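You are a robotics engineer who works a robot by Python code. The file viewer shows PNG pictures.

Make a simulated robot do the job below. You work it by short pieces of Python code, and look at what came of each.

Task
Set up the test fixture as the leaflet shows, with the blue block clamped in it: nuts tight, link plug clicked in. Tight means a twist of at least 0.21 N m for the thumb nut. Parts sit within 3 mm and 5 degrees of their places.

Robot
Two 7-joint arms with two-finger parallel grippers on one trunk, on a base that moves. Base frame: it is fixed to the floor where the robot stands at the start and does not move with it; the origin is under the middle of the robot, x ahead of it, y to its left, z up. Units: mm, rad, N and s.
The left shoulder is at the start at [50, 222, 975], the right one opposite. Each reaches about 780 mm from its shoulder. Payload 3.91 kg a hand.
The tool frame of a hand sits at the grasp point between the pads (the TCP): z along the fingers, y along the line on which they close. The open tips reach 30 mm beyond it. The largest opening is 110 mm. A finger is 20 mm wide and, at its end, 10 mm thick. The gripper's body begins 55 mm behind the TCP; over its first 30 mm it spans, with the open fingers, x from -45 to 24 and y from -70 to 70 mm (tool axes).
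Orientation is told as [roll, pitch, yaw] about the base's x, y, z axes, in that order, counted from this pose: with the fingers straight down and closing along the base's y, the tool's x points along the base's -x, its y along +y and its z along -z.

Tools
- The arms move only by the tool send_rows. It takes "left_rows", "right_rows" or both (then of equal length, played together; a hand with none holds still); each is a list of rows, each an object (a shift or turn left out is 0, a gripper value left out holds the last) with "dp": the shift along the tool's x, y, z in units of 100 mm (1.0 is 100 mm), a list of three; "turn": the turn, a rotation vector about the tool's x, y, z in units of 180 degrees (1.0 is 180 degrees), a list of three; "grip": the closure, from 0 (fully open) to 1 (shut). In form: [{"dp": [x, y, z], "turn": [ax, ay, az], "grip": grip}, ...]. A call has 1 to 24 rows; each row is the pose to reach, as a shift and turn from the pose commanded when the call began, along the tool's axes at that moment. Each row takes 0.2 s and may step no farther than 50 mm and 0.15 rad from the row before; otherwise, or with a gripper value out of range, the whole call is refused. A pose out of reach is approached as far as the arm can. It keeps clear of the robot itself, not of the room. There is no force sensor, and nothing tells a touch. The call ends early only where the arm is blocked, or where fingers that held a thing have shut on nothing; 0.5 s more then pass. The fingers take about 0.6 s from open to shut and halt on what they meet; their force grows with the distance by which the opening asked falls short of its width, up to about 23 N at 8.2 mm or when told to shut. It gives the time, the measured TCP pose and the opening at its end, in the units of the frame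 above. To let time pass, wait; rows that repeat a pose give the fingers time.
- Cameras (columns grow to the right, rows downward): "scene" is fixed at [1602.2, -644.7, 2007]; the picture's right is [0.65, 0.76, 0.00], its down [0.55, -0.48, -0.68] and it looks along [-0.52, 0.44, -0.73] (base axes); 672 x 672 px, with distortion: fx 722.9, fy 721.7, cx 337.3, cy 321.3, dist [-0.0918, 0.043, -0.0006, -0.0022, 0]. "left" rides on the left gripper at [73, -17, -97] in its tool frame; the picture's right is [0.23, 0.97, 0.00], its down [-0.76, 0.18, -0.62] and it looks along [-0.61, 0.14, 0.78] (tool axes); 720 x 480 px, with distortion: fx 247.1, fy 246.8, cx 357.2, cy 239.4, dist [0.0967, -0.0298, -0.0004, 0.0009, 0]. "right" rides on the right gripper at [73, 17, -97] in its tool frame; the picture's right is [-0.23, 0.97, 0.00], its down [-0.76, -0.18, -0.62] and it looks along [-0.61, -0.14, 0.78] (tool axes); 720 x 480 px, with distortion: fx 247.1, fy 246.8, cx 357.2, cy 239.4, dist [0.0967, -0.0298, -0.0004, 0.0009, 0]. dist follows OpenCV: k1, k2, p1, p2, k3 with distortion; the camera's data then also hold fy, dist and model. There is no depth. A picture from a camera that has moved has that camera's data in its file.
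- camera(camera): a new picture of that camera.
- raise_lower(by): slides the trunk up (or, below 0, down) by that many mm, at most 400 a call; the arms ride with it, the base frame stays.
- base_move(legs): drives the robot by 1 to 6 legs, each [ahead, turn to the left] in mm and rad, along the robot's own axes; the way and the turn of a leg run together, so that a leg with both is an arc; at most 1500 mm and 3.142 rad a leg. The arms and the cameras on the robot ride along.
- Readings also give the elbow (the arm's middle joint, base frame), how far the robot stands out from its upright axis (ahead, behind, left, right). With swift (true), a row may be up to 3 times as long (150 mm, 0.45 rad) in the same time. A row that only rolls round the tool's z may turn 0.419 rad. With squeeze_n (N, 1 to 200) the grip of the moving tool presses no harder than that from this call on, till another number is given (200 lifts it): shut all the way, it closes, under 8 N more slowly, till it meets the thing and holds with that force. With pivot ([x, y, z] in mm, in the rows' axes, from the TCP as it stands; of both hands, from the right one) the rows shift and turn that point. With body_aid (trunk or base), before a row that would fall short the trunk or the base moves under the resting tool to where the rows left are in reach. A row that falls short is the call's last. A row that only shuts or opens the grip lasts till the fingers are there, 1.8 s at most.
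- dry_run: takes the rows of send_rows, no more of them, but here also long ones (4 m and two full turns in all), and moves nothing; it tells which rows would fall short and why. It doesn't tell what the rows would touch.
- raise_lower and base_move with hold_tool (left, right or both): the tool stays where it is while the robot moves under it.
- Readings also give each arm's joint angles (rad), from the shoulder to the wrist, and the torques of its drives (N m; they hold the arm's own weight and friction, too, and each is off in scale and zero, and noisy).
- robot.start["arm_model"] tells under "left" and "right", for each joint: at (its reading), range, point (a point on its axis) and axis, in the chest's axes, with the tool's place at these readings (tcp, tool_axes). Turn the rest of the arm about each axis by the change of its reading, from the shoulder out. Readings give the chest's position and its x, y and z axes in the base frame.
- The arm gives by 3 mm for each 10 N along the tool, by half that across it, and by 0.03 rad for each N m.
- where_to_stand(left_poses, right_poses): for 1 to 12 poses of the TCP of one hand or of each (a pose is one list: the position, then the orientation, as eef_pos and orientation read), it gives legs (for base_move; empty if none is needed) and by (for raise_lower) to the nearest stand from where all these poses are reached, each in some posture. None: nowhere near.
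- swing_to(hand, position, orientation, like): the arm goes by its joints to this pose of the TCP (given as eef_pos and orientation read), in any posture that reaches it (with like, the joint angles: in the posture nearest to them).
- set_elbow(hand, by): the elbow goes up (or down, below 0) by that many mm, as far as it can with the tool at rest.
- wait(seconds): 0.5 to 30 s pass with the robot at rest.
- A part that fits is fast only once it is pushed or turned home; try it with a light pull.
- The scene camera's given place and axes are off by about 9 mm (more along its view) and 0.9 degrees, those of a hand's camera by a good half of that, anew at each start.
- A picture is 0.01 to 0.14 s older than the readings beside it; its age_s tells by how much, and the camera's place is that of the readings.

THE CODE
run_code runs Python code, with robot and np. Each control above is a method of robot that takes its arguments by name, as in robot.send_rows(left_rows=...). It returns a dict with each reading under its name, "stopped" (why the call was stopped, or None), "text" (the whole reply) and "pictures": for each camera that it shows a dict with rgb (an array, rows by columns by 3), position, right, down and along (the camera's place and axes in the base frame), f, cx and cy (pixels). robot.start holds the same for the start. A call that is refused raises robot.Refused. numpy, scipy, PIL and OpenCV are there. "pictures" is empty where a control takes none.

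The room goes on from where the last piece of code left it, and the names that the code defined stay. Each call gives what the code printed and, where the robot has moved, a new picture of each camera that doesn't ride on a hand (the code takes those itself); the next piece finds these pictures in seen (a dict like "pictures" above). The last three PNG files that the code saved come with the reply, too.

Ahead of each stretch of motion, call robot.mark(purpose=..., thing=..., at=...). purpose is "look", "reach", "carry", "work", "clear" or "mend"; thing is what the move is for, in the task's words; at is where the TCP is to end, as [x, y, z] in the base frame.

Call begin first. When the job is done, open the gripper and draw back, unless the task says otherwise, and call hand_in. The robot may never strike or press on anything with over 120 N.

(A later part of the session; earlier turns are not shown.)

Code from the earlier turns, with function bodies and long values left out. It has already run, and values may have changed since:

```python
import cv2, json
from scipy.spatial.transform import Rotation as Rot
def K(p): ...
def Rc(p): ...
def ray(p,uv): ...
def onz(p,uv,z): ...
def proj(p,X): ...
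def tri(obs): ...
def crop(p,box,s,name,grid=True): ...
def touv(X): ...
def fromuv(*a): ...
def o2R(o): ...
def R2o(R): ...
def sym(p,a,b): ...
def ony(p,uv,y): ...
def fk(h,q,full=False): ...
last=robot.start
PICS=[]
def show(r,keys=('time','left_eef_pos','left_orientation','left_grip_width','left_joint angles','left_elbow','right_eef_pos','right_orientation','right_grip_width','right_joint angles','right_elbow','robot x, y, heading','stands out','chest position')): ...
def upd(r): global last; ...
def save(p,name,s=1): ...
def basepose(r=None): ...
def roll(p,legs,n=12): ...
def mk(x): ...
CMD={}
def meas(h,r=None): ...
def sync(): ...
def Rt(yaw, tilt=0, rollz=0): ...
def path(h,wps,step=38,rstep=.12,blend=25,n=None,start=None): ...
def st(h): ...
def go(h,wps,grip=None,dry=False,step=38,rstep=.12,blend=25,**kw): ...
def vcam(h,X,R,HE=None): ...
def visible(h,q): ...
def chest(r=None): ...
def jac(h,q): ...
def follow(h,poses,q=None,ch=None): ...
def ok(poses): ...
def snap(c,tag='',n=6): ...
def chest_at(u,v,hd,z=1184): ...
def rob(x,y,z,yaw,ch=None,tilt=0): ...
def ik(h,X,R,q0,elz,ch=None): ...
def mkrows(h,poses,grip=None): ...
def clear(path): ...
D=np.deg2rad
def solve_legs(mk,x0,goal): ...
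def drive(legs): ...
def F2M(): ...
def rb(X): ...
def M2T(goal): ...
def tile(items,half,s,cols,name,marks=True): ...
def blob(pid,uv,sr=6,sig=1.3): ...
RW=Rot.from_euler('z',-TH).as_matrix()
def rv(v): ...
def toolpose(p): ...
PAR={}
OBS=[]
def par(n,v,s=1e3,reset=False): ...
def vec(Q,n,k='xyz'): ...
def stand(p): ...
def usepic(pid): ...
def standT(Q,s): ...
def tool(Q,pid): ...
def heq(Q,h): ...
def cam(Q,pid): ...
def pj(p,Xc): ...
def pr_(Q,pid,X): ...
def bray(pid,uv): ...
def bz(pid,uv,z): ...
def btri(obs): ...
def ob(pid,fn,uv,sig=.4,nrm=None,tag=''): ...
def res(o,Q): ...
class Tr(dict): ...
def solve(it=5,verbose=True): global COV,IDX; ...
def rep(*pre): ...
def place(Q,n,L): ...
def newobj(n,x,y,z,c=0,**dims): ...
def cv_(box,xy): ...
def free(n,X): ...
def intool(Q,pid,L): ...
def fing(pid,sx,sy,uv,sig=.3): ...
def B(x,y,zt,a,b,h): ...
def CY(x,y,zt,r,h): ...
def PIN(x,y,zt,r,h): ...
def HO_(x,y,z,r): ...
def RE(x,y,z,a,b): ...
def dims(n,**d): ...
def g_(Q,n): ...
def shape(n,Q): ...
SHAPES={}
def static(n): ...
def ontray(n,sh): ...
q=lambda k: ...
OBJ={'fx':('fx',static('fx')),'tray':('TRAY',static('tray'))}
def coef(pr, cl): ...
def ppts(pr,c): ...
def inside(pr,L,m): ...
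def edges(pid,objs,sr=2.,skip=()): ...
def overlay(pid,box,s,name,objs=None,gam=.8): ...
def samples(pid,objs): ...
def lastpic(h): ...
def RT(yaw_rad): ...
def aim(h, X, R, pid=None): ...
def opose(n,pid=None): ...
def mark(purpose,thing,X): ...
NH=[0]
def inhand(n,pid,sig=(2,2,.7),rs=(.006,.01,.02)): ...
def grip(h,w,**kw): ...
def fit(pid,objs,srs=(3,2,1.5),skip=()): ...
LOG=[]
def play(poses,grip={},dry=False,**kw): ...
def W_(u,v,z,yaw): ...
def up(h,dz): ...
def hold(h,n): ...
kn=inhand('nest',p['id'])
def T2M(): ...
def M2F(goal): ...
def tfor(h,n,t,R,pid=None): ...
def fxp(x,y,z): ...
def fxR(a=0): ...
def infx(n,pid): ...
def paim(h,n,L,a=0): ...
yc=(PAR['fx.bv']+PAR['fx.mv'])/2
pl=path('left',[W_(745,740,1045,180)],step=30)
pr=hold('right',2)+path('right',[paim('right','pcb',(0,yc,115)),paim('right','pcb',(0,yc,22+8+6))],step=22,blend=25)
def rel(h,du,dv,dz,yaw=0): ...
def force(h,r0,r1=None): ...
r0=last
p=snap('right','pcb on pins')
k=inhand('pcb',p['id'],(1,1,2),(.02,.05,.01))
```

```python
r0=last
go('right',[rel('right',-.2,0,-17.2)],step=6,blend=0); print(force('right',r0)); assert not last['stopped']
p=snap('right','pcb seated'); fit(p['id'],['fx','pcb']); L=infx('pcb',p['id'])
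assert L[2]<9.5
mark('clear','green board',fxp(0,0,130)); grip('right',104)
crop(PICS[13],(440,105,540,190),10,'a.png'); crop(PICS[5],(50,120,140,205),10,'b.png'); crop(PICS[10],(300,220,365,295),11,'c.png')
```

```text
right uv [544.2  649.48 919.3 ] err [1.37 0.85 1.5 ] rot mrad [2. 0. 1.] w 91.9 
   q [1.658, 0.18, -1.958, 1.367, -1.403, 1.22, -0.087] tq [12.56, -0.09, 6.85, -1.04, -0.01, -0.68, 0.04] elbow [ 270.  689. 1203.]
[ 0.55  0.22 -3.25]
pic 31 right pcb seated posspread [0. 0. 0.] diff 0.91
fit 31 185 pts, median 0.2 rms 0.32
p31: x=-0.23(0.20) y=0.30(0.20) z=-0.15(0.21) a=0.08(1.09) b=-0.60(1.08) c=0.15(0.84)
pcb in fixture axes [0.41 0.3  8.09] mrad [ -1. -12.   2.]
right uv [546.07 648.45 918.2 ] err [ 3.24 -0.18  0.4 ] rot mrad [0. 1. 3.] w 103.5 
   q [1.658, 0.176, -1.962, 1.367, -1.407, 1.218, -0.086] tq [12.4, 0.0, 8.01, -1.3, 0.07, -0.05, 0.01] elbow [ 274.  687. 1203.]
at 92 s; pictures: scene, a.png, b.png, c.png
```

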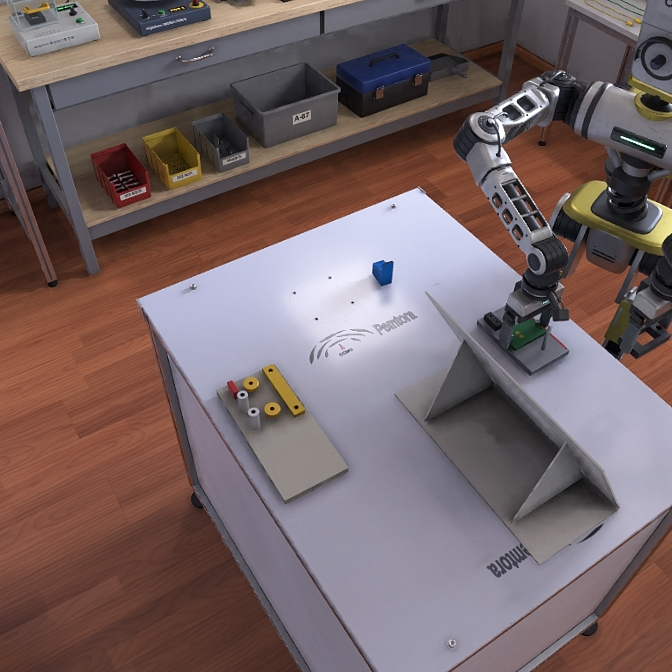

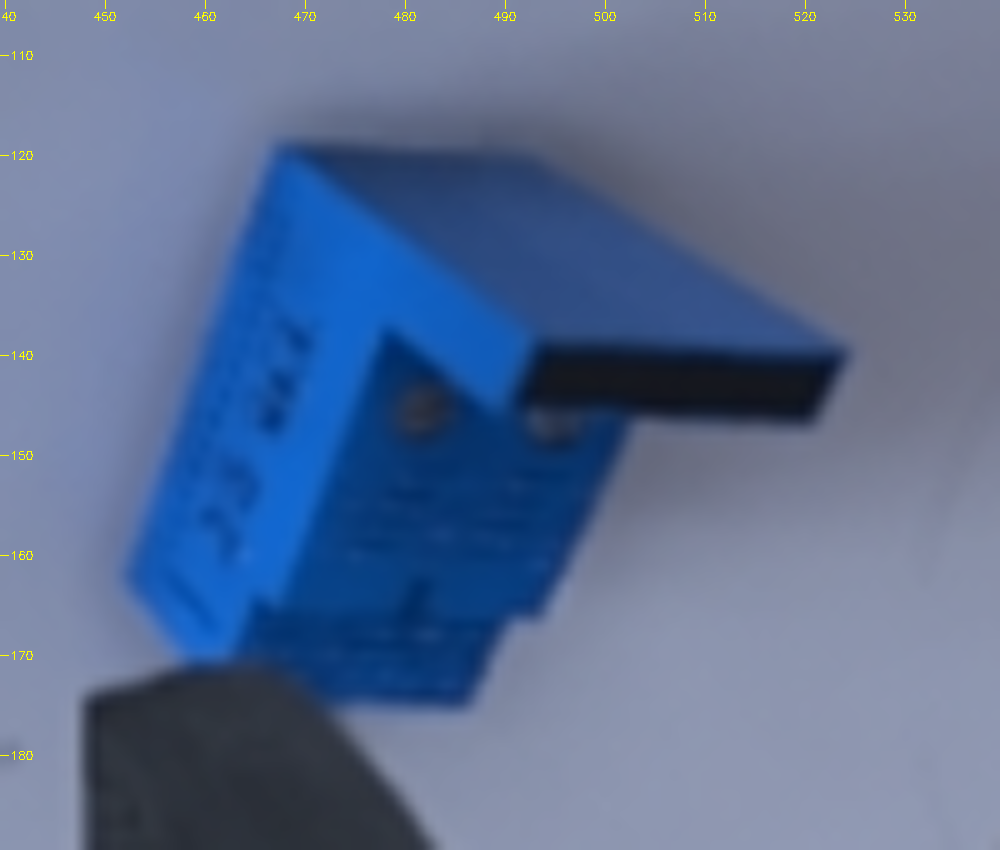

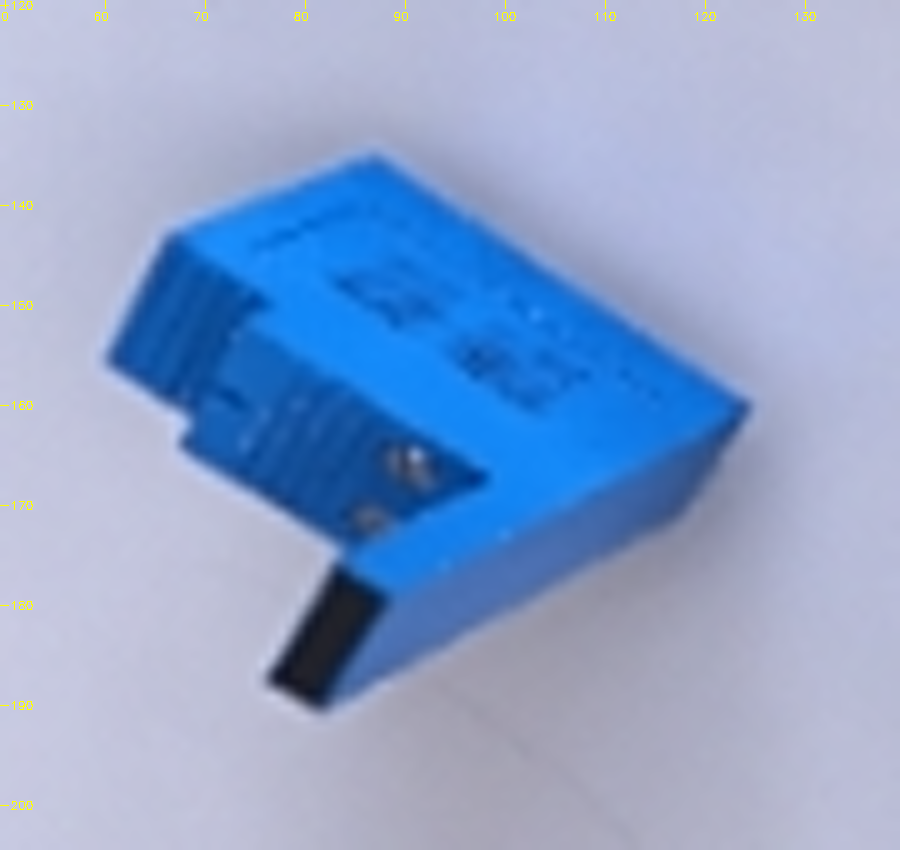

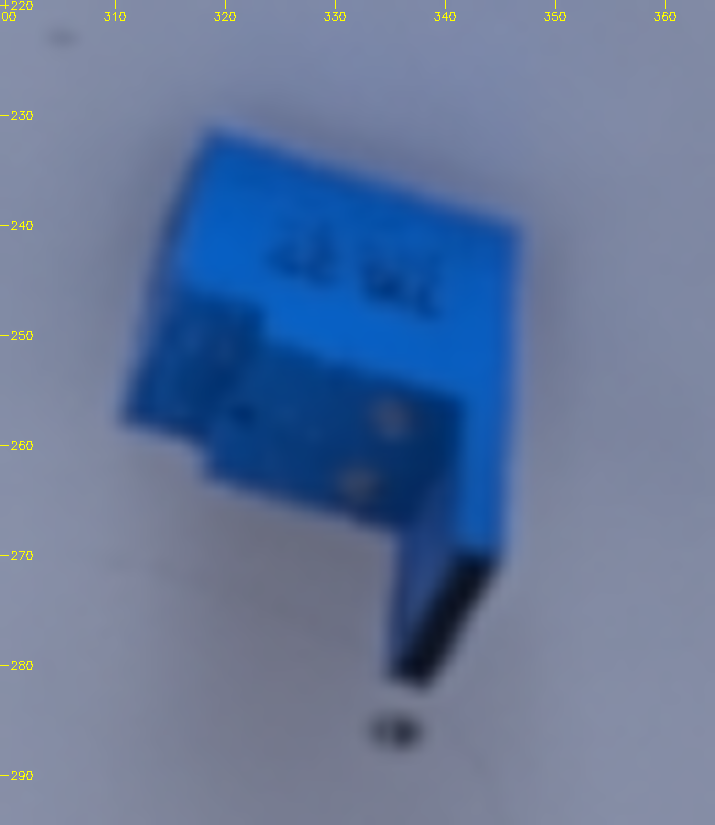

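```python
dims('BLK',A=12.5,B=23,t=7,hf=62,hm=37,hl=30,ys=11)
SHAPES['BLK']=lambda g:[B(0,-g('B')+g('t')/2,g('hf'),g('A'),g('t')/2,g('hf')-g('hm')),B(0,(g('ys')-g('B'))/2,g('hm'),g('A'),(g('ys')+g('B'))/2,g('hm')-g('hl')),B(0,0,g('hl'),g('A'),g('B'),g('hl'))]
newobj('blk',229,500,870,D(82)); OBJ['blk']=('BLK',lambda Q,pid:(np.array([Q['blk.x'],Q['blk.y'],Q['tab.z']]),rv([0,0,Q['blk.c']])))
def BP(Q,k):
    g=g_(Q,'BLK'); y,z={'br':(-g('B'),0),'bf':(g('B'),0),'fr':(-g('B'),g('hf')),'ff':(g('t')-g('B'),g('hf')),'mr':(g('t')-g('B'),g('hm')),'mf':(g('ys'),g('hm')),'lf':(g('B'),g('hl'))}[k[:2]]
    return np.array([g('A')*(1 if k[2]=='+' else -1),y,z])
def blkpts(pid,box,pts,sig=.4):
    f=OBJ['blk'][1]
    for kk,xy in pts.items(): ob(pid,lambda Q,kk=kk:f(Q,pid)[1]@BP(Q,kk)+f(Q,pid)[0],cv_(box,xy),sig,tag='blk'+kk)
blkpts(13,(440,105,10),{'br+':(275,142),'br-':(528,152),'fr+':(535,340),'fr-':(853,347),'ff-':(813,423),'ff+':(508,410),'bf+':(121,574),'mr+':(387,325),'mf-':(542,620),'lf-':(470,710)})
blkpts(5,(50,120,10),{'bf+':(377,152),'br+':(753,403),'br-':(680,522),'fr+':(390,596),'fr-':(321,713),'ff-':(266,682),'ff+':(338,562),'mr+':(490,475),'mf-':(179,444),'lf-':(105,360),'lf+':(170,231)})
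blkpts(10,(300,220,11),{'bf+':(209,127),'br+':(522,228),'fr+':(502,560),'fr-':(428,692),'mr+':(466,397),'mf-':(200,475),'lf-':(118,423)})
solve(8); rep('blk','BLK','tab','fx','NEST','SP','BAR'); print([(o['pid'],o['tag'],res(o,PAR).round(1).tolist()) for o in OBS if o['tag'][:3]=='blk' and abs(res(o,PAR)).max()>.5])
def onfx(n,x,y,z,c=0,s=.3,sc=.005,sz=.3):
    NH[0]+=1; k=f'{n}_f{NH[0]}'
    par(k+'.x',x,s);par(k+'.y',y,s);par(k+'.z',z,sz);par(k+'.c',c,sc)
    OBJ[n]=(OBJ[n][0],lambda Q,pid:(place(Q,'fx',vec(Q,k))[0],rv([0,0,Q['fx.c']+Q[k+'.c']]))); return k
kp=onfx('pcb',0,yc,8)
tb=opose('blk')[0]; cb=np.rad2deg(PAR['blk.c'])
for y0,y1 in[(cb+90,90),(cb-90,-90)]:
    for sgn in([],[W_(400,580,1030,270)],[W_(400,580,1030,90)]):
        ps=path('right',[up('right',100)]+sgn+[W_(tb[0],tb[1],1000,y0),W_(tb[0],tb[1],920,y0)]); q1=follow('right',ps)[0]
        q2=follow('right',path('right',[W_(tb[0],tb[1],1000,y0),W_(542,649,1030,y1),W_(542,649,945,y1)],start=ps[-1]),q1)[0]; print(round(y0),y1,len(sgn),q1,q2)
# pocket outline of the nest in its own axes
t,R=opose('nest',25)
for nm,xy,dz in[('top',(383,218),0),('top',(797,311),0),('top',(712,501),0),('top',(353,428),0),('bottom',(381,366),-15.5),('bottom',(691,424),-15.5)]: print(nm,R.T@(bz(25,cv_((220,120,4),xy),t[2]+dz)-t))
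```

```text
rms px 0.405 last step 0.0
blk: x=233.25(0.65) y=501.87(0.58) z=870.00(30.00) c=1443.72(4.98)
BLK: A=13.15(0.11) B=22.78(0.11) t=6.10(0.19) hf=64.21(0.34) hm=38.43(0.40) hl=32.69(0.44) ys=10.84(0.28)
tab: z=870.18(0.56)
fx: x=541.93(0.64) y=649.07(0.63) z=885.97(0.43) c=12.30(1.07) L=84.31(0.11) W=54.07(0.09) T=13.58(0.36) su=51.95(0.10) sv=8.27(0.09) sh=70.88(0.28) bv=37.25(0.17) mv=-36.58(0.16) bh=21.34(0.45) mh=21.24(0.41) ku=-57.80(0.10) kd=9.46(0.04) kv=-34.52(0.09) kh=16.01(0.11) sr=3.82(0.04) br=4.86(0.17) mr=2.90(0.15) ka=19.84(0.12) kb=8.85(0.08) kr=2.13(0.03) ra=79.90(0.11) rb=2.23(0.03) rv=51.63(0.09)
NEST: h=15.59(0.16) hv=37.14(0.09) oy=-0.24(0.07) br=5.39(0.03) mr=3.24(0.04) wa=14.79(0.06) wb=24.21(0.06) wy=0.77(0.05) A=24.93(0.08) B=45.96(0.12)
SP: R=9.96(0.06) h=46.19(0.26) r=4.20(0.04)
BAR: h=9.37(0.26) hu=52.01(0.13) r=4.41(0.05) A=65.91(0.25) B=12.04(0.11)
[(13, 'blkbf+', [0.6, 0.3]), (13, 'blkmr+', [0.3, -0.6]), (5, 'blkbr-', [0.2, -0.9]), (5, 'blkmr+', [0.6, 0.3])]
173 90 0 [ 1.7   0.91 -2.03  1.35 -1.41  1.24 -0.69] [ 1.77  0.17 -2.03  1.39 -1.28  1.2   1.48]
173 90 1 [ 1.66  0.92 -1.97  1.35 -1.44  1.27 -0.69] [ 1.74  0.18 -1.98  1.39 -1.33  1.24  1.49]
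173 90 1 [ 1.72  0.9  -2.07  1.35 -1.39  1.23 -0.7 ] [ 1.8   0.15 -2.07  1.39 -1.24  1.17  1.47]
-7 -90 0 [ 1.59  0.93 -1.85  1.35 -1.5   1.31 -3.83] [ 1.66  0.21 -1.86  1.39 -1.43  1.32 -1.64]
-7 -90 1 [ 1.58  0.93 -1.84  1.35 -1.51  1.32 -3.83] [ 1.65  0.21 -1.85  1.39 -1.44  1.33 -1.64]
-7 -90 1 [ 1.87  0.83 -2.33  1.35 -1.23  1.11  2.41] [ 1.96  0.03 -2.33  1.39 -0.95  0.99  4.5 ]
top [15.57 24.73 -0.01]
top [ 15.37 -25.72  -0.  ]
top [-15.57 -25.86   0.01]
top [-14.64  24.8    0.  ]
bottom [-14.31  23.13 -15.5 ]
bottom [-13.66 -23.97 -15.49]
at 92 s; pictures: none, as the robot has not moved
```

```python
yc=(PAR['fx.bv']+PAR['fx.mv'])/2
Rb=RT(PAR['blk.c']+np.pi/2)
pr=path('right',[up('right',115),aim('right',tb+[25,10,150],Rb),aim('right',tb+[0,0,85],Rb)],step=32,blend=25)
pl=hold('left',7)+path('left',[paim('left','nest',(0,yc,120)),paim('left','nest',(0,yc,21.5+15.6+5))],step=24,blend=25)
print(len(pl),len(pr)); assert ok({'left':pl,'right':pr})
mark('carry','black nest',fxp(0,0,43))
play({'left':pl,'right':pr},{'right':[104]*5+[52]}); p=snap('left','nest over pins'); p2=snap('right','over block')
fit(p['id'],['fx','nest','pcb']); infx('nest',p['id']); rep(kn,kp)
fit(p2['id'],['blk']); print(tool(PAR,p2['id'])[0],opose('blk')[0]); rep('blk','BLK')
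overlay(p['id'],(220,60,520,320),4,'a.png');overlay(p2['id'],(270,100,450,300),5,'b.png');
```

```text
21 17
left uv [540.39 651.94 946.5 ] err [-1.55  1.82 -1.48] rot mrad [-1.  4.  2.] w 91.8 
   q [1.826, 0.021, -2.119, 1.3, -1.143, 1.143, 2.342] tq [14.66, 1.53, 4.95, -1.79, -0.06, 0.01, 0.0] elbow [ 709.  856. 1248.]
right uv [235.64 500.97 954.  ] err [ 3.38 -0.33 -0.14] rot mrad [ 3. -2.  3.] w 51.7 
   q [1.766, 0.916, -2.012, 1.361, -1.389, 1.319, -0.693] tq [11.67, -1.11, 7.83, -0.89, 0.05, 0.0, 0.01] elbow [  58.  720. 1213.]
pic 32 left nest over pins posspread [0. 0. 0.] diff 6.32
pic 33 right over block posspread [0. 0. 0.] diff 3.49
fit 32 227 pts, median 0.16 rms 0.32
p32: x=0.47(0.24) y=-0.49(0.21) z=-0.01(0.23) a=-0.38(1.19) b=-0.36(1.19) c=0.43(0.99)
nest in fixture axes [-1.26  2.7  41.17] mrad [-0.  3.  2.]
nest_h2: x=0.43(0.21) y=-0.05(0.10) z=19.47(0.36) a=0.76(1.80) b=0.19(1.80) c=1.24(1.53)
pcb_f4: x=0.29(0.17) y=0.16(0.25) z=7.90(0.28) c=1.66(3.28)
fit 33 45 pts, median 0.28 rms 0.55
p33: x=-0.18(0.32) y=-0.01(0.34) z=0.01(0.40) a=0.01(1.28) b=0.11(1.26) c=0.05(1.29)
[235.73 501.16 954.16] [233.22 501.93 870.15]
blk: x=233.22(0.64) y=501.93(0.57) z=870.00(30.00) c=1443.09(4.37)
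BLK: A=13.19(0.09) B=22.77(0.11) t=6.03(0.17) hf=64.21(0.32) hm=38.48(0.39) hl=32.68(0.40) ys=10.86(0.27)
at 97 s; pictures: scene, a.png, b.png
```

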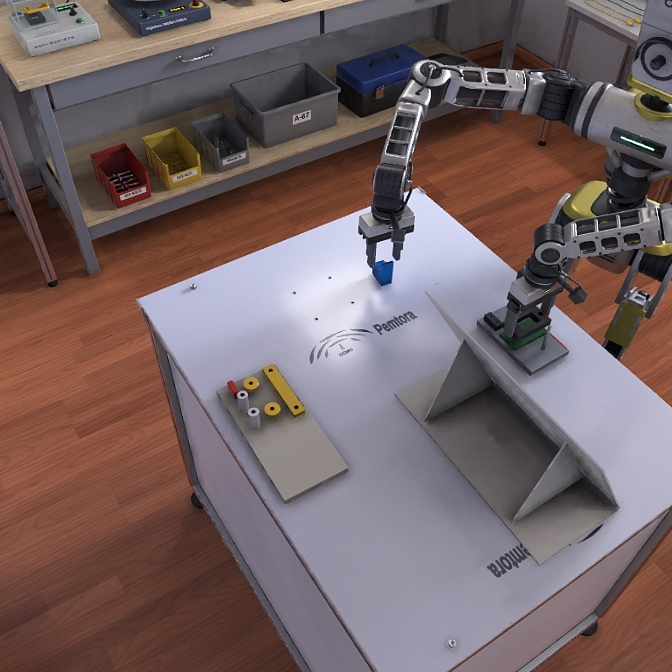

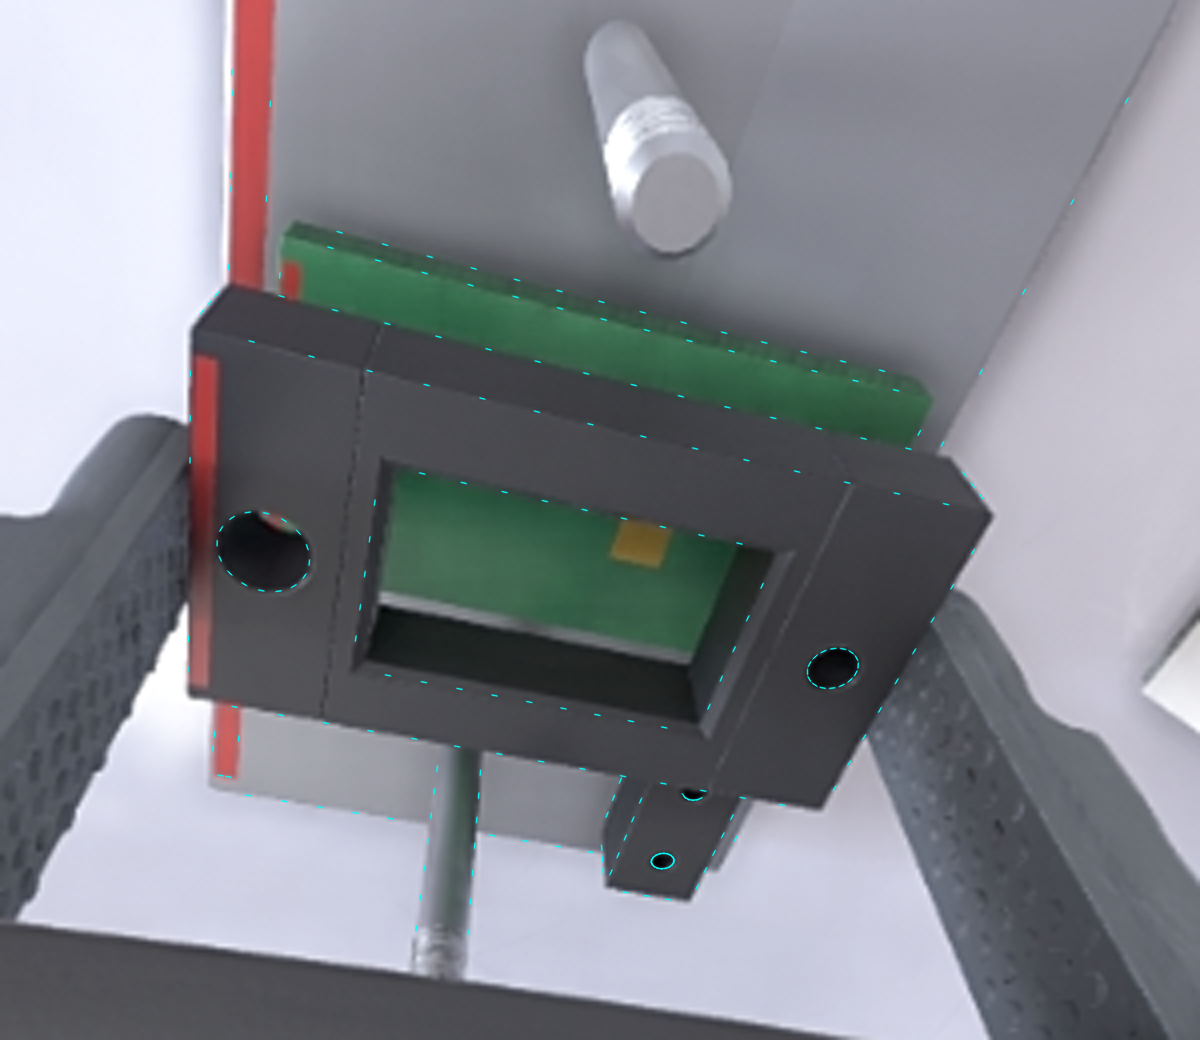

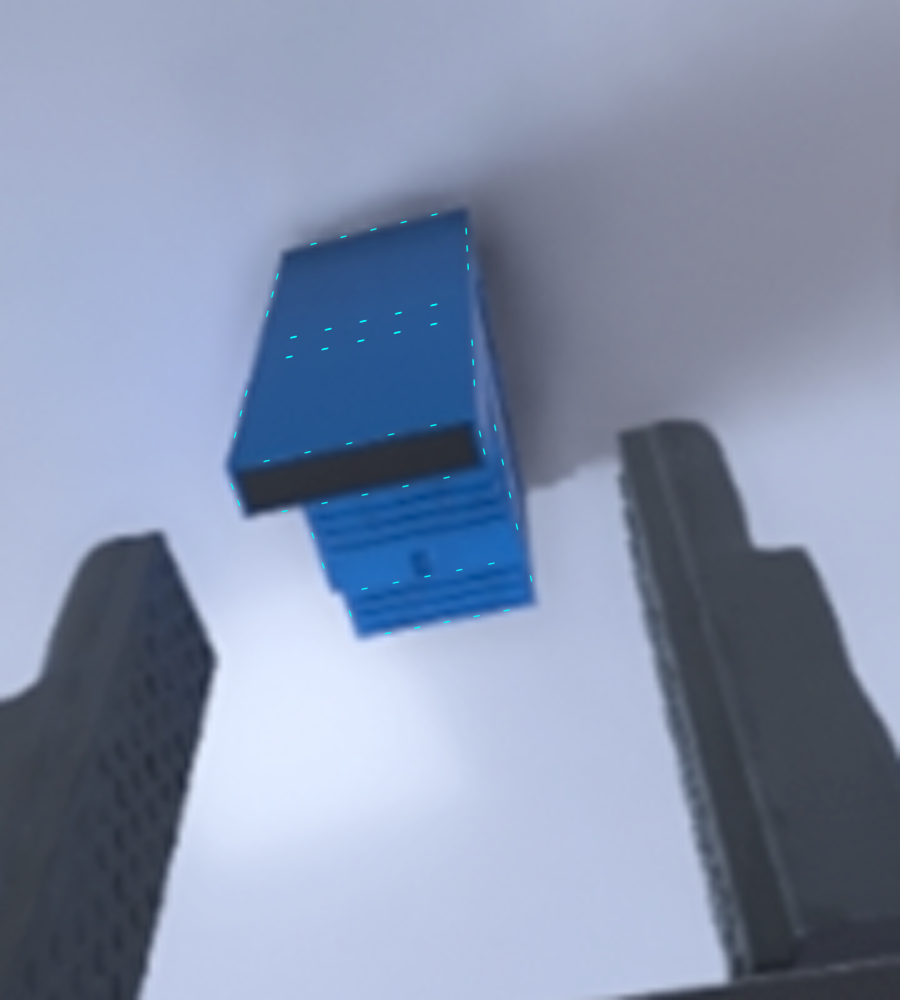

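```python
for e in LOG:
    for h,ps in e['poses'].items():
        q0=np.array(e['before'][h+'_joint angles']); q1=np.array(e['after'][h+'_joint angles']); ch=chest(e['before'])
        qa=follow(h,[e['c0'][h]],q0,ch)[0]; qm=follow(h,ps[:-2],qa,ch)[0] if len(ps)>2 else qa; qb=follow(h,ps[-2:],qm,ch)[0]
        print(h[0],len(ps),'cmd',((qb-qa)*1000).round().astype(int).tolist(),'end',((qb-qm)*1000).round().astype(int).tolist(),'extra',((q1-q0-qb+qa)*1000).round().astype(int).tolist(),'chest',(chest(e['after'])[0]-ch[0]).round(1), e['after']['chest axes'][2])
for p in PICS[18:]:
    if p['cam']!='scene':
        X,R=tool(PAR,p['id']); Xc,Rcm=p['cmd'][p['cam']]; print(p['id'],p['cam'],X-touv(Xc),(Rot.from_matrix(R@(RW@Rcm).T).as_rotvec()*1000).round(1))
```

```text
l 14 cmd [-309, -479, -31, -522, -32, -56, -4] end [-83, -55, -40, -74, -28, -41, -7] extra [-13, 2, 17, -1, -24, 11, 9] chest [ 0.2  0.2 -2.3] [0.0001, 0.0001, 1.0]
r 13 cmd [273, 432, 95, 163, 63, 354, -1470] end [28, 54, 12, 4, 2, 49, -222] extra [-1, 5, 11, 6, -6, 5, 7] chest [ 0.2  0.2 -2.3] [0.0001, 0.0001, 1.0]
l 3 cmd [-43, -9, -27, -15, -20, -33, -2] end [-30, -7, -18, -11, -14, -22, -2] extra [-19, 16, 32, 4, -43, 19, 13] chest [ 0.1 -0.1  2.3] [0.0, 0.0001, 1.0]
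l 1 cmd [0, 0, 0, 0, 0, 0, 0] end [0, 0, 0, 0, 0, 0, 0] extra [1, 0, 0, 0, 0, 0, 0] chest [ 0.  -0.2 -0.1] [0.0, 0.0, 1.0]
l 24 cmd [608, 302, -299, 541, 464, -164, 2230] end [27, -17, -31, 2, 46, -17, 153] extra [-101, 96, 151, 0, -184, 108, 110] chest [ 0.1  0.1 -0.4] [0.0001, 0.0, 1.0]
r 20 cmd [-118, -303, 142, -95, 39, -17, -1023] end [-16, -43, 21, -22, 3, 2, -147] extra [-17, 4, 17, -6, -6, 3, -3] chest [ 0.1  0.1 -0.4] [0.0001, 0.0, 1.0]
l 6 cmd [41, 384, -166, 33, -114, 70, -330] end [9, 107, -47, -24, -32, 32, -116] extra [-137, 97, 215, 3, -155, 131, 77] chest [0.3 0.1 0.5] [0.0002, 0.0, 1.0]
r 14 cmd [-234, -532, -30, -333, -66, -187, 198] end [-59, -12, -36, -13, -43, -58, 6] extra [0, 4, -1, 12, -6, 0, 6] chest [0.3 0.1 0.5] [0.0002, 0.0, 1.0]
r 2 cmd [-11, -5, -2, -14, -2, -7, -8] end [-11, -5, -2, -14, -2, -7, -8] extra [-5, 2, 2, -9, 2, 0, -6] chest [-0.1 -0.1 -0.1] [0.0001, -0.0001, 1.0]
r 3 cmd [-12, -2, -7, -2, -9, -12, 2] end [-9, -2, -5, -3, -6, -8, 0] extra [0, -3, 2, -3, 4, 3, -4] chest [-0.1  0.1  0. ] [0.0, 0.0, 1.0]
r 4 cmd [-31, -8, -17, -14, -20, -27, 0] end [-15, -4, -8, -7, -10, -14, 0] extra [1, 1, 3, 4, -4, 1, 4] chest [-0.1  0.1  0.1] [-0.0001, 0.0002, 1.0]
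r 1 cmd [0, 0, 0, 0, 0, 0, 0] end [0, 0, 0, 0, 0, 0, 0] extra [0, -4, -4, 0, -4, -2, 1] chest [ 0.1 -0.1 -0.2] [0.0, 0.0, 1.0]
l 21 cmd [-306, -664, 59, -408, 32, -162, 290] end [-63, -17, -37, -13, -37, -60, 9] extra [-3, 10, 14, 10, -18, 8, 12] chest [ 0.3  0.  -0.3] [0.0, 0.0, 1.0]
r 17 cmd [102, 745, -45, -1, 6, 102, -606] end [-86, 13, -25, -42, -25, -93, -52] extra [6, -5, -5, -5, 12, -1, -1] chest [ 0.3  0.  -0.3] [0.0, 0.0, 1.0]
18 left [-0.45  0.56  0.34] [ 0.2 -1.4  1.2]
19 right [-0.67  0.65  1.39] [-0.3 -0.4 -1.9]
21 right [-2.31  0.56 -0.19] [-0.3  3.6 -1.8]
22 right [-0.77  1.07  0.85] [-5.3 -1.5 -0.7]
23 left [ 0.92 -0.46 -1.73] [ 0.8 -0.9  3.5]
24 right [-0.96  0.27  1.1 ] [ 1.1 -1.9 -1.7]
25 left [-0.61  0.31 -0.71] [ 1.3 -2.2  4.5]
26 left [-0.55 -0.76 -0.43] [-0.2 -0.3 -0.4]
27 right [ 1.4  -0.32  0.42] [ 0.5 -1.4  1.4]
28 right [-0.    1.19  0.41] [-2.   1.7  1.2]
29 right [ 0.48  0.3  -0.35] [ 2.6 -2.7 -0.8]
30 right [0.68 0.47 0.13] [ 3.6 -1.2  0.6]
31 right [0.93 0.61 1.05] [ 0.4 -1.4  1.9]
32 left [-1.78  1.62 -1.4 ] [-0.9  3.2  1.8]
33 right [ 3.48 -0.13  0.01] [ 0.8 -2.6  2.7]
at 97 s; pictures: none, as the robot has not moved
```

```python
def fine(h,n,tgt,z,gain=.67,a=0,pid=None,yawg=.6):
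    pid=pid or lastpic(h); t,R=opose(n,pid); L=fxR().T@(t-vec(PAR,'fx')); e=Rot.from_matrix(fxR(a).T@R).as_euler('xyz')[2]
    return rel(h,gain*(tgt[0]-L[0]),gain*(tgt[1]-L[1]),z-L[2],-yawg*e if abs(e)>.003 else 0)
tb=opose('blk')[0]
pl=path('left',[fine('left','nest',(.15,.3),39)],step=4); pr=path('right',[aim('right',tb+[.8,-.2,49],Rb)],step=12)
mark('carry','black nest',fxp(0,0,43))
play({'left':pl,'right':pr}); p=snap('left','nest near pins'); fit(p['id'],['fx','nest','pcb']); L=infx('nest',p['id'])
```

```text
left uv [540.85 649.58 945.9 ] err [-2.07  1.06  0.06] rot mrad [-1.  4.  2.] w 91.8 
   q [1.819, 0.019, -2.119, 1.286, -1.143, 1.145, 2.332] tq [14.5, 1.08, 5.05, -2.2, -0.03, 0.05, -0.04] elbow [ 713.  857. 1246.]
right uv [232.79 501.75 919.9 ] err [ 2.25 -0.11  0.77] rot mrad [ 3. -3.  4.] w 51.7 
   q [1.695, 0.911, -2.021, 1.346, -1.41, 1.248, -0.696] tq [11.78, -0.74, 7.43, -0.99, -0.03, 0.01, 0.02] elbow [  60.  718. 1198.]
pic 34 left nest near pins posspread [0. 0. 0.] diff 0.79
fit 34 231 pts, median 0.18 rms 0.32
p34: x=0.37(0.21) y=0.07(0.20) z=-0.08(0.21) a=0.04(1.19) b=0.01(1.17) c=0.73(0.93)
nest in fixture axes [ 0.06  0.15 40.05] mrad [-0.  4.  1.]
at 98 s; pictures: scene
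```

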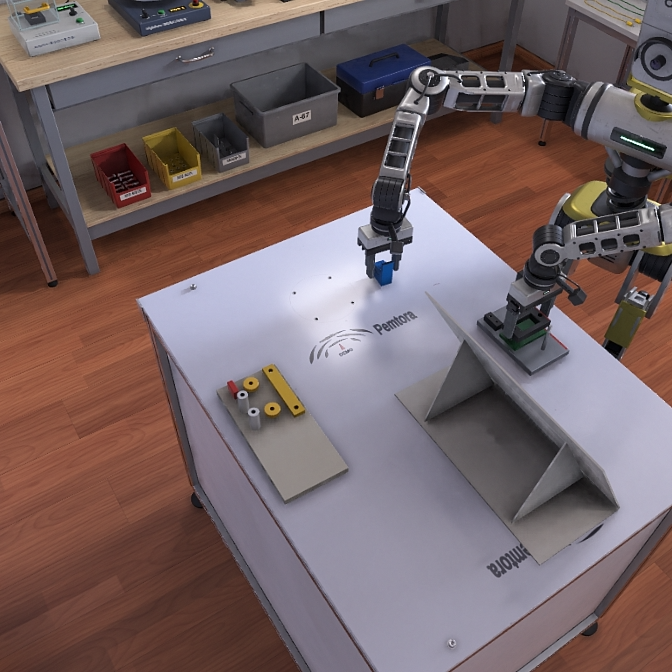

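```python
r0=last
go('left',[rel('left',0,0,-9)],step=3,blend=0); F=force('left',r0); print(F)
p=snap('left','nest on pins'); kn=inhand('nest',p['id'],(1,1,2),(.02,.03,.01)); fit(p['id'],['fx','nest','pcb']); L=infx('nest',p['id']); rep(kn)
if L[2]<33 and not last['stopped']:
    go('left',[rel('left',0,0,23.0-L[2])],step=4,blend=0); print(force('left',r0))
    p=snap('left','nest seated'); fit(p['id'],['fx','nest','pcb']); L=infx('nest',p['id'])
overlay(p['id'],(220,120,520,320),4,'a.png');
```

```text
left uv [541.87 650.14 943.3 ] err [-1.04  1.62  6.46] rot mrad [1. 4. 2.] w 91.8 
   q [1.806, 0.014, -2.121, 1.272, -1.145, 1.143, 2.327] tq [10.41, 0.2, 2.87, -2.62, -0.62, -0.74, -0.05] elbow [ 708.  857. 1244.]
[ -1.37  -6.29 -12.59]
pic 35 left nest on pins posspread [0. 0. 0.] diff 13.26
fit 35 243 pts, median 0.11 rms 0.28
p35: x=0.09(0.19) y=-0.59(0.18) z=-0.66(0.20) a=-0.48(1.18) b=-0.16(1.15) c=0.02(0.89)
nest in fixture axes [ 0.29 -0.02 36.51] mrad [2. 1. 0.]
nest_h5: x=0.46(0.22) y=-0.04(0.11) z=19.46(0.37) a=1.44(5.30) b=2.45(5.68) c=1.48(3.22)
at 99 s; pictures: scene, a.png
```

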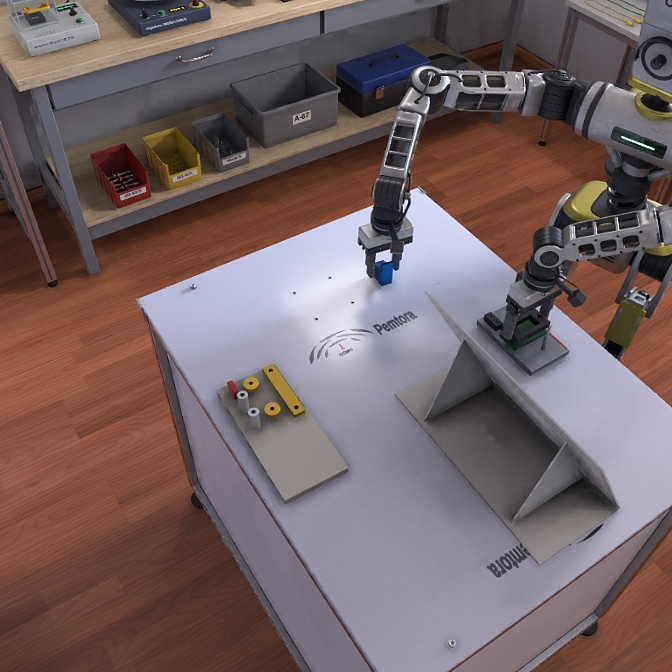

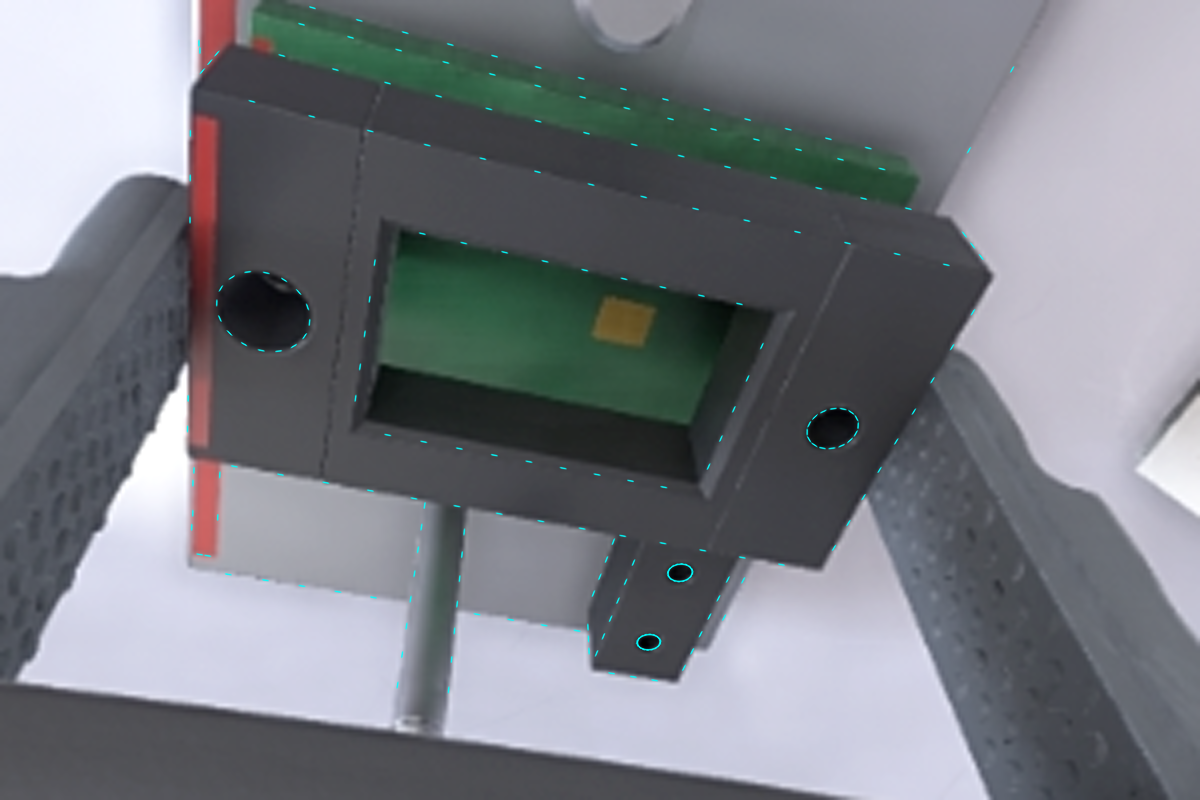

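```python
def circ3(c,r,R=np.eye(3),n=48): a=np.linspace(0,2*np.pi,n); return np.array(c)+np.c_[r*np.cos(a),r*np.sin(a),0*a]@R.T
def zoom(pid,box,s,curves=(),gam=.6,hi=100):
    x0,y0,x1,y1=box; im=PICS[pid]['rgb'][y0:y1,x0:x1].astype(float); im=(np.clip((im-im.min())/(np.percentile(im,hi)-im.min()),0,1)**gam*255).astype(np.uint8)
    c=cv2.resize(im,None,fx=s,fy=s,interpolation=cv2.INTER_CUBIC)
    for X,col in curves:
        for a in (pr_(PAR,pid,X)-[x0,y0]+.5)*s: cv2.circle(c,tuple((a*16-8).astype(int)),16,col,-1,cv2.LINE_AA,4)
    return c
T=[]
for pid in(34,35):
    t,R=opose('nest',pid); row=[]
    for sg,box,r,rp,key in[(1,(270,182,302,214),5.3,4,'b'),(-1,(412,210,444,242),3.3,2,'m')]:
        cu=[(circ3(t+R@[0,sg*37.1,-15.7],r),(0,255,255)),(circ3(fxp(0,PAR[f'fx.{key}v'],21.3),rp),(255,0,0))]
        row+=[zoom(pid,box,12),zoom(pid,box,12,cu)]
    T.append(np.hstack(row))
save(np.vstack(T),'a.png')
t,R=opose('pcb',31); row=[]
for pid in(30,31):
  for key,rp in(('b',4),('m',2)):
    c=pr_(PAR,pid,fxp(0,PAR[f'fx.{key}v'],18))[0].astype(int); row.append(zoom(pid,(c[0]-20,c[1]-20,c[0]+20,c[1]+20),10,[(circ3(fxp(0,PAR[f'fx.{key}v'],21.3),rp,n=16),(255,0,0))],.8))
save(np.hstack(row),'b.png'); rep('PCB','NEST',kp,'fx')
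```

```text
PCB: h=7.74(0.16) hv=37.11(0.09) oy=-0.30(0.06) br=5.33(0.03) mr=3.23(0.03) px=6.30(0.05) py=-12.22(0.05) pa=4.02(0.03) A=24.86(0.08) B=45.90(0.12)
NEST: h=15.69(0.15) hv=37.12(0.08) oy=-0.23(0.05) br=5.44(0.03) mr=3.28(0.03) wa=14.75(0.05) wb=24.18(0.06) wy=0.82(0.04) A=24.92(0.07) B=45.92(0.11)
pcb_f4: x=0.34(0.14) y=0.16(0.25) z=7.88(0.28) c=2.18(2.18)
fx: x=541.79(0.63) y=649.14(0.61) z=886.10(0.40) c=12.31(1.02) L=84.24(0.10) W=54.05(0.08) T=13.63(0.36) su=51.94(0.09) sv=8.27(0.07) sh=70.82(0.28) bv=37.25(0.16) mv=-36.55(0.15) bh=21.30(0.45) mh=21.20(0.41) ku=-57.79(0.09) kd=9.46(0.04) kv=-34.47(0.07) kh=15.98(0.10) sr=3.81(0.03) br=4.86(0.17) mr=2.90(0.15) ka=19.80(0.11) kb=8.82(0.07) kr=2.13(0.02) ra=79.87(0.10) rb=2.26(0.02) rv=51.64(0.08)
at 99 s; pictures: a.png, b.png
```

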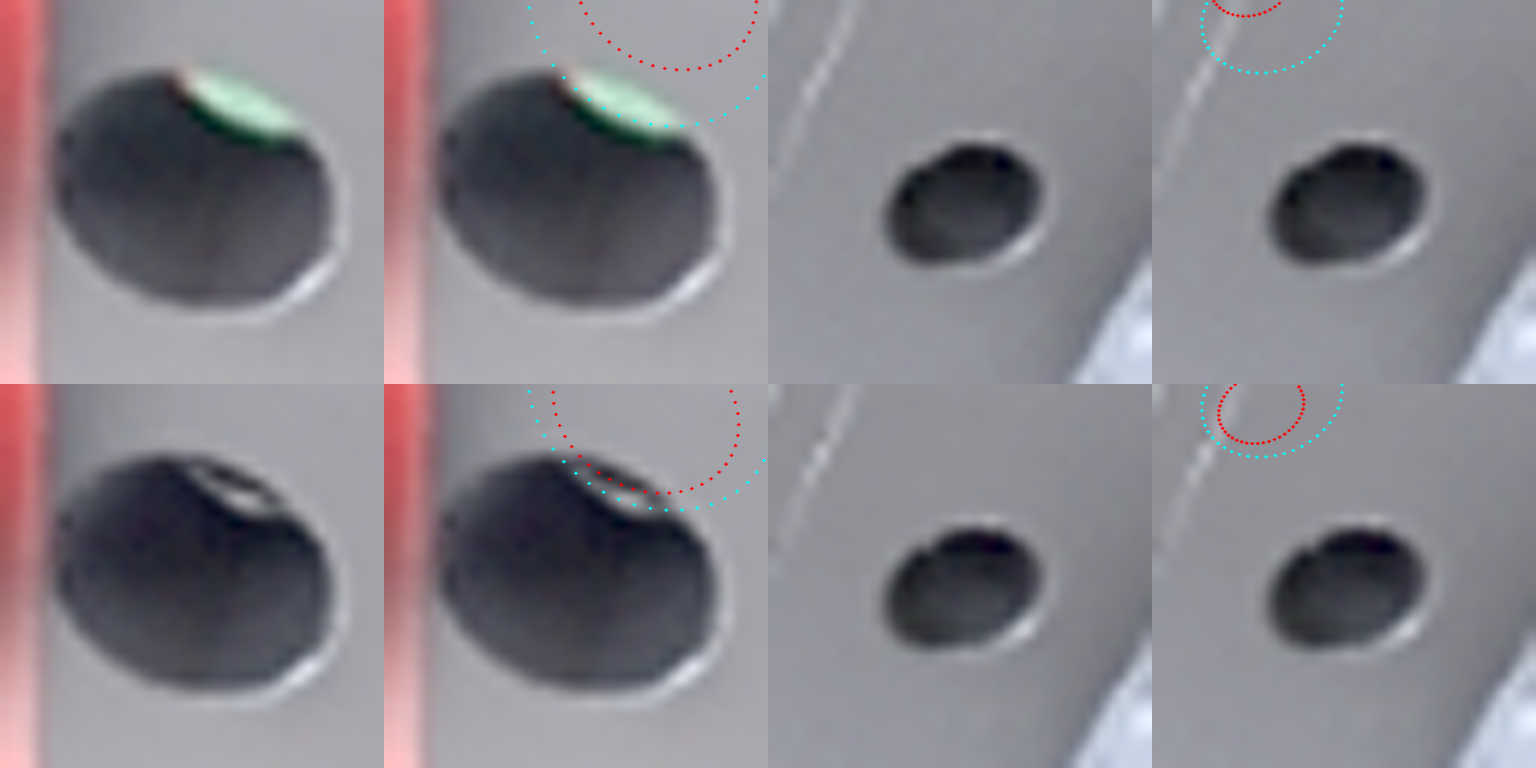

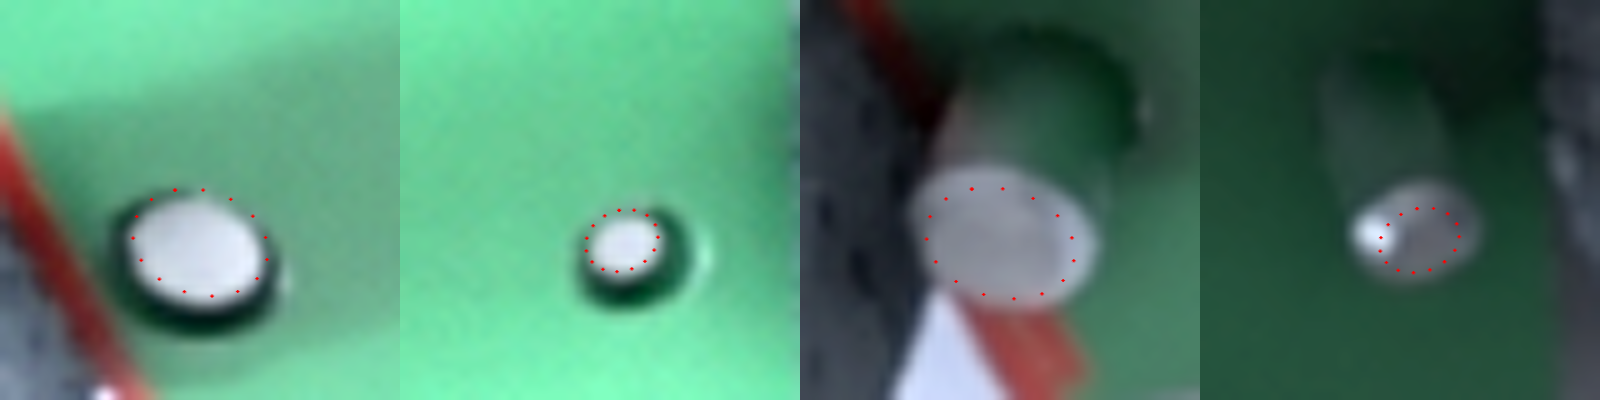

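```python
mark('work','black nest',fxp(0,0,43))
ps=[rel('left',-.2,.5,3.2),rel('left',-.7,.9,3.0),rel('left',0,1.3,2.6),rel('left',.3,.7,2.0),rel('left',-.2,.6,1)]
play({'left':ps}); print(force('left',r0))
p=snap('left','nest wiggled'); fit(p['id'],['fx','nest','pcb']); L=infx('nest',p['id'])
```

```text
left uv [541.98 648.13 938.3 ] err [-0.73 -0.99  0.46] rot mrad [0. 1. 2.] w 91.8 
   q [1.805, 0.012, -2.126, 1.276, -1.15, 1.138, 2.332] tq [14.16, 1.63, 3.96, -3.14, -0.58, 0.12, -0.06] elbow [ 709.  856. 1239.]
[ 1.62 -2.64 -2.64]
pic 36 left nest wiggled posspread [0. 0. 0.] diff 4.53
fit 36 243 pts, median 0.11 rms 0.24
p36: x=-0.17(0.18) y=0.15(0.17) z=0.13(0.19) a=-0.12(1.17) b=0.18(1.13) c=-0.06(0.86)
nest in fixture axes [ 0.17  0.16 32.76] mrad [ 3. -2. -0.]
at 100 s; pictures: scene
```

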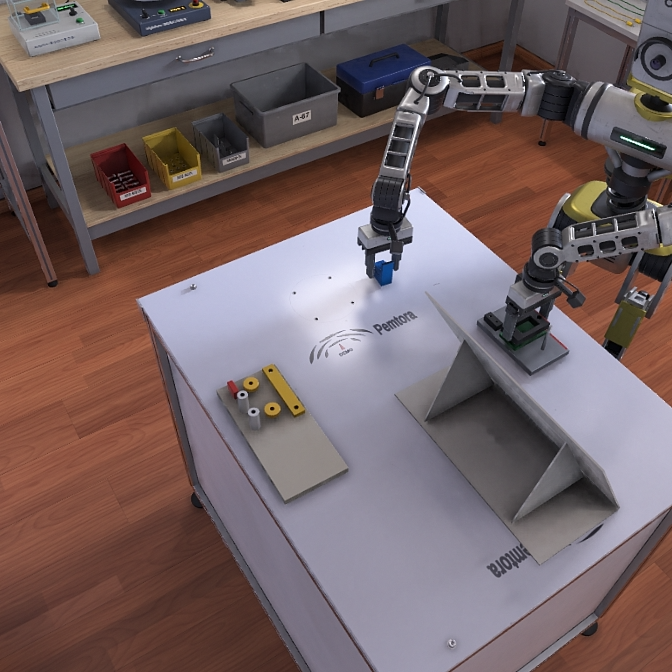

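```python
go('left',[rel('left',0,0,22.8-L[2])],step=4,blend=0); print(force('left',r0))
p=snap('left','nest seated'); fit(p['id'],['fx','nest','pcb']); L=infx('nest',p['id']); assert L[2]<24.8
a=overlay(p['id'],(220,120,520,320),4,'a.png')
mark('reach','blue block',tb+[0,0,49])
play({'left':hold('left',1),'right':hold('right',1)},{'left':104,'right':0})
knf=onfx('nest',.1,.2,23.8)
p=snap('right','block gripped'); kb=inhand('blk',p['id'],(1.5,1.5,.5),(.004,.003,.01)); fit(p['id'],['blk']); rep(kb,'BLK'); print(opose('blk',p['id'])[0],tb)
overlay(p['id'],(270,130,450,330),5,'b.png');
```

```text
left uv [542.21 649.28 929.3 ] err [-0.5   0.16  1.42] rot mrad [-0. -1.  3.] w 91.8 
   q [1.785, 0.005, -2.135, 1.265, -1.161, 1.126, 2.334] tq [14.02, 0.33, 4.13, -2.72, -0.62, -0.62, 0.03] elbow [ 708.  854. 1235.]
[-0.89 -3.99 -4.07]
pic 37 left nest seated posspread [0. 0. 0.] diff 4.35
fit 37 247 pts, median 0.12 rms 0.34
p37: x=-0.16(0.17) y=-0.25(0.16) z=0.09(0.18) a=-0.15(1.17) b=0.27(1.10) c=0.43(0.82)
nest in fixture axes [ 0.14  0.13 23.72] mrad [ 3. -2.  0.]
left uv [542.23 647.77 926.5 ] err [-0.48 -1.35 -1.38] rot mrad [ 1. -4.  2.] w 103.7 
   q [1.782, 0.005, -2.138, 1.265, -1.162, 1.121, 2.335] tq [14.0, 0.25, 4.66, -1.59, -0.02, 0.01, -0.02] elbow [ 707.  854. 1234.]
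right uv [232.35 503.3  920.5 ] err [1.81 1.45 1.37] rot mrad [ 3. -3.  4.] w 26.8 
   q [1.693, 0.913, -2.021, 1.347, -1.412, 1.246, -0.695] tq [11.69, -0.78, 7.79, -1.49, 0.05, 0.02, -0.04] elbow [  61.  718. 1199.]
pic 38 right block gripped posspread [0. 0. 0.] diff 5.37
fit 38 35 pts, median 0.2 rms 0.71
p38: x=0.00(0.45) y=0.00(0.45) z=0.00(0.45) a=0.00(1.30) b=0.00(1.30) c=-0.00(1.30)
blk_h7: x=0.39(0.33) y=0.74(0.32) z=49.64(0.42) a=0.83(3.60) b=1.41(2.54) c=2.68(8.50)
BLK: A=13.22(0.08) B=22.77(0.11) t=6.00(0.16) hf=64.37(0.29) hm=38.62(0.36) hl=32.75(0.36) ys=10.88(0.26)
[232.82 502.16 870.41] [233.22 501.93 870.15]
at 102 s; pictures: scene, a.png, b.png
```

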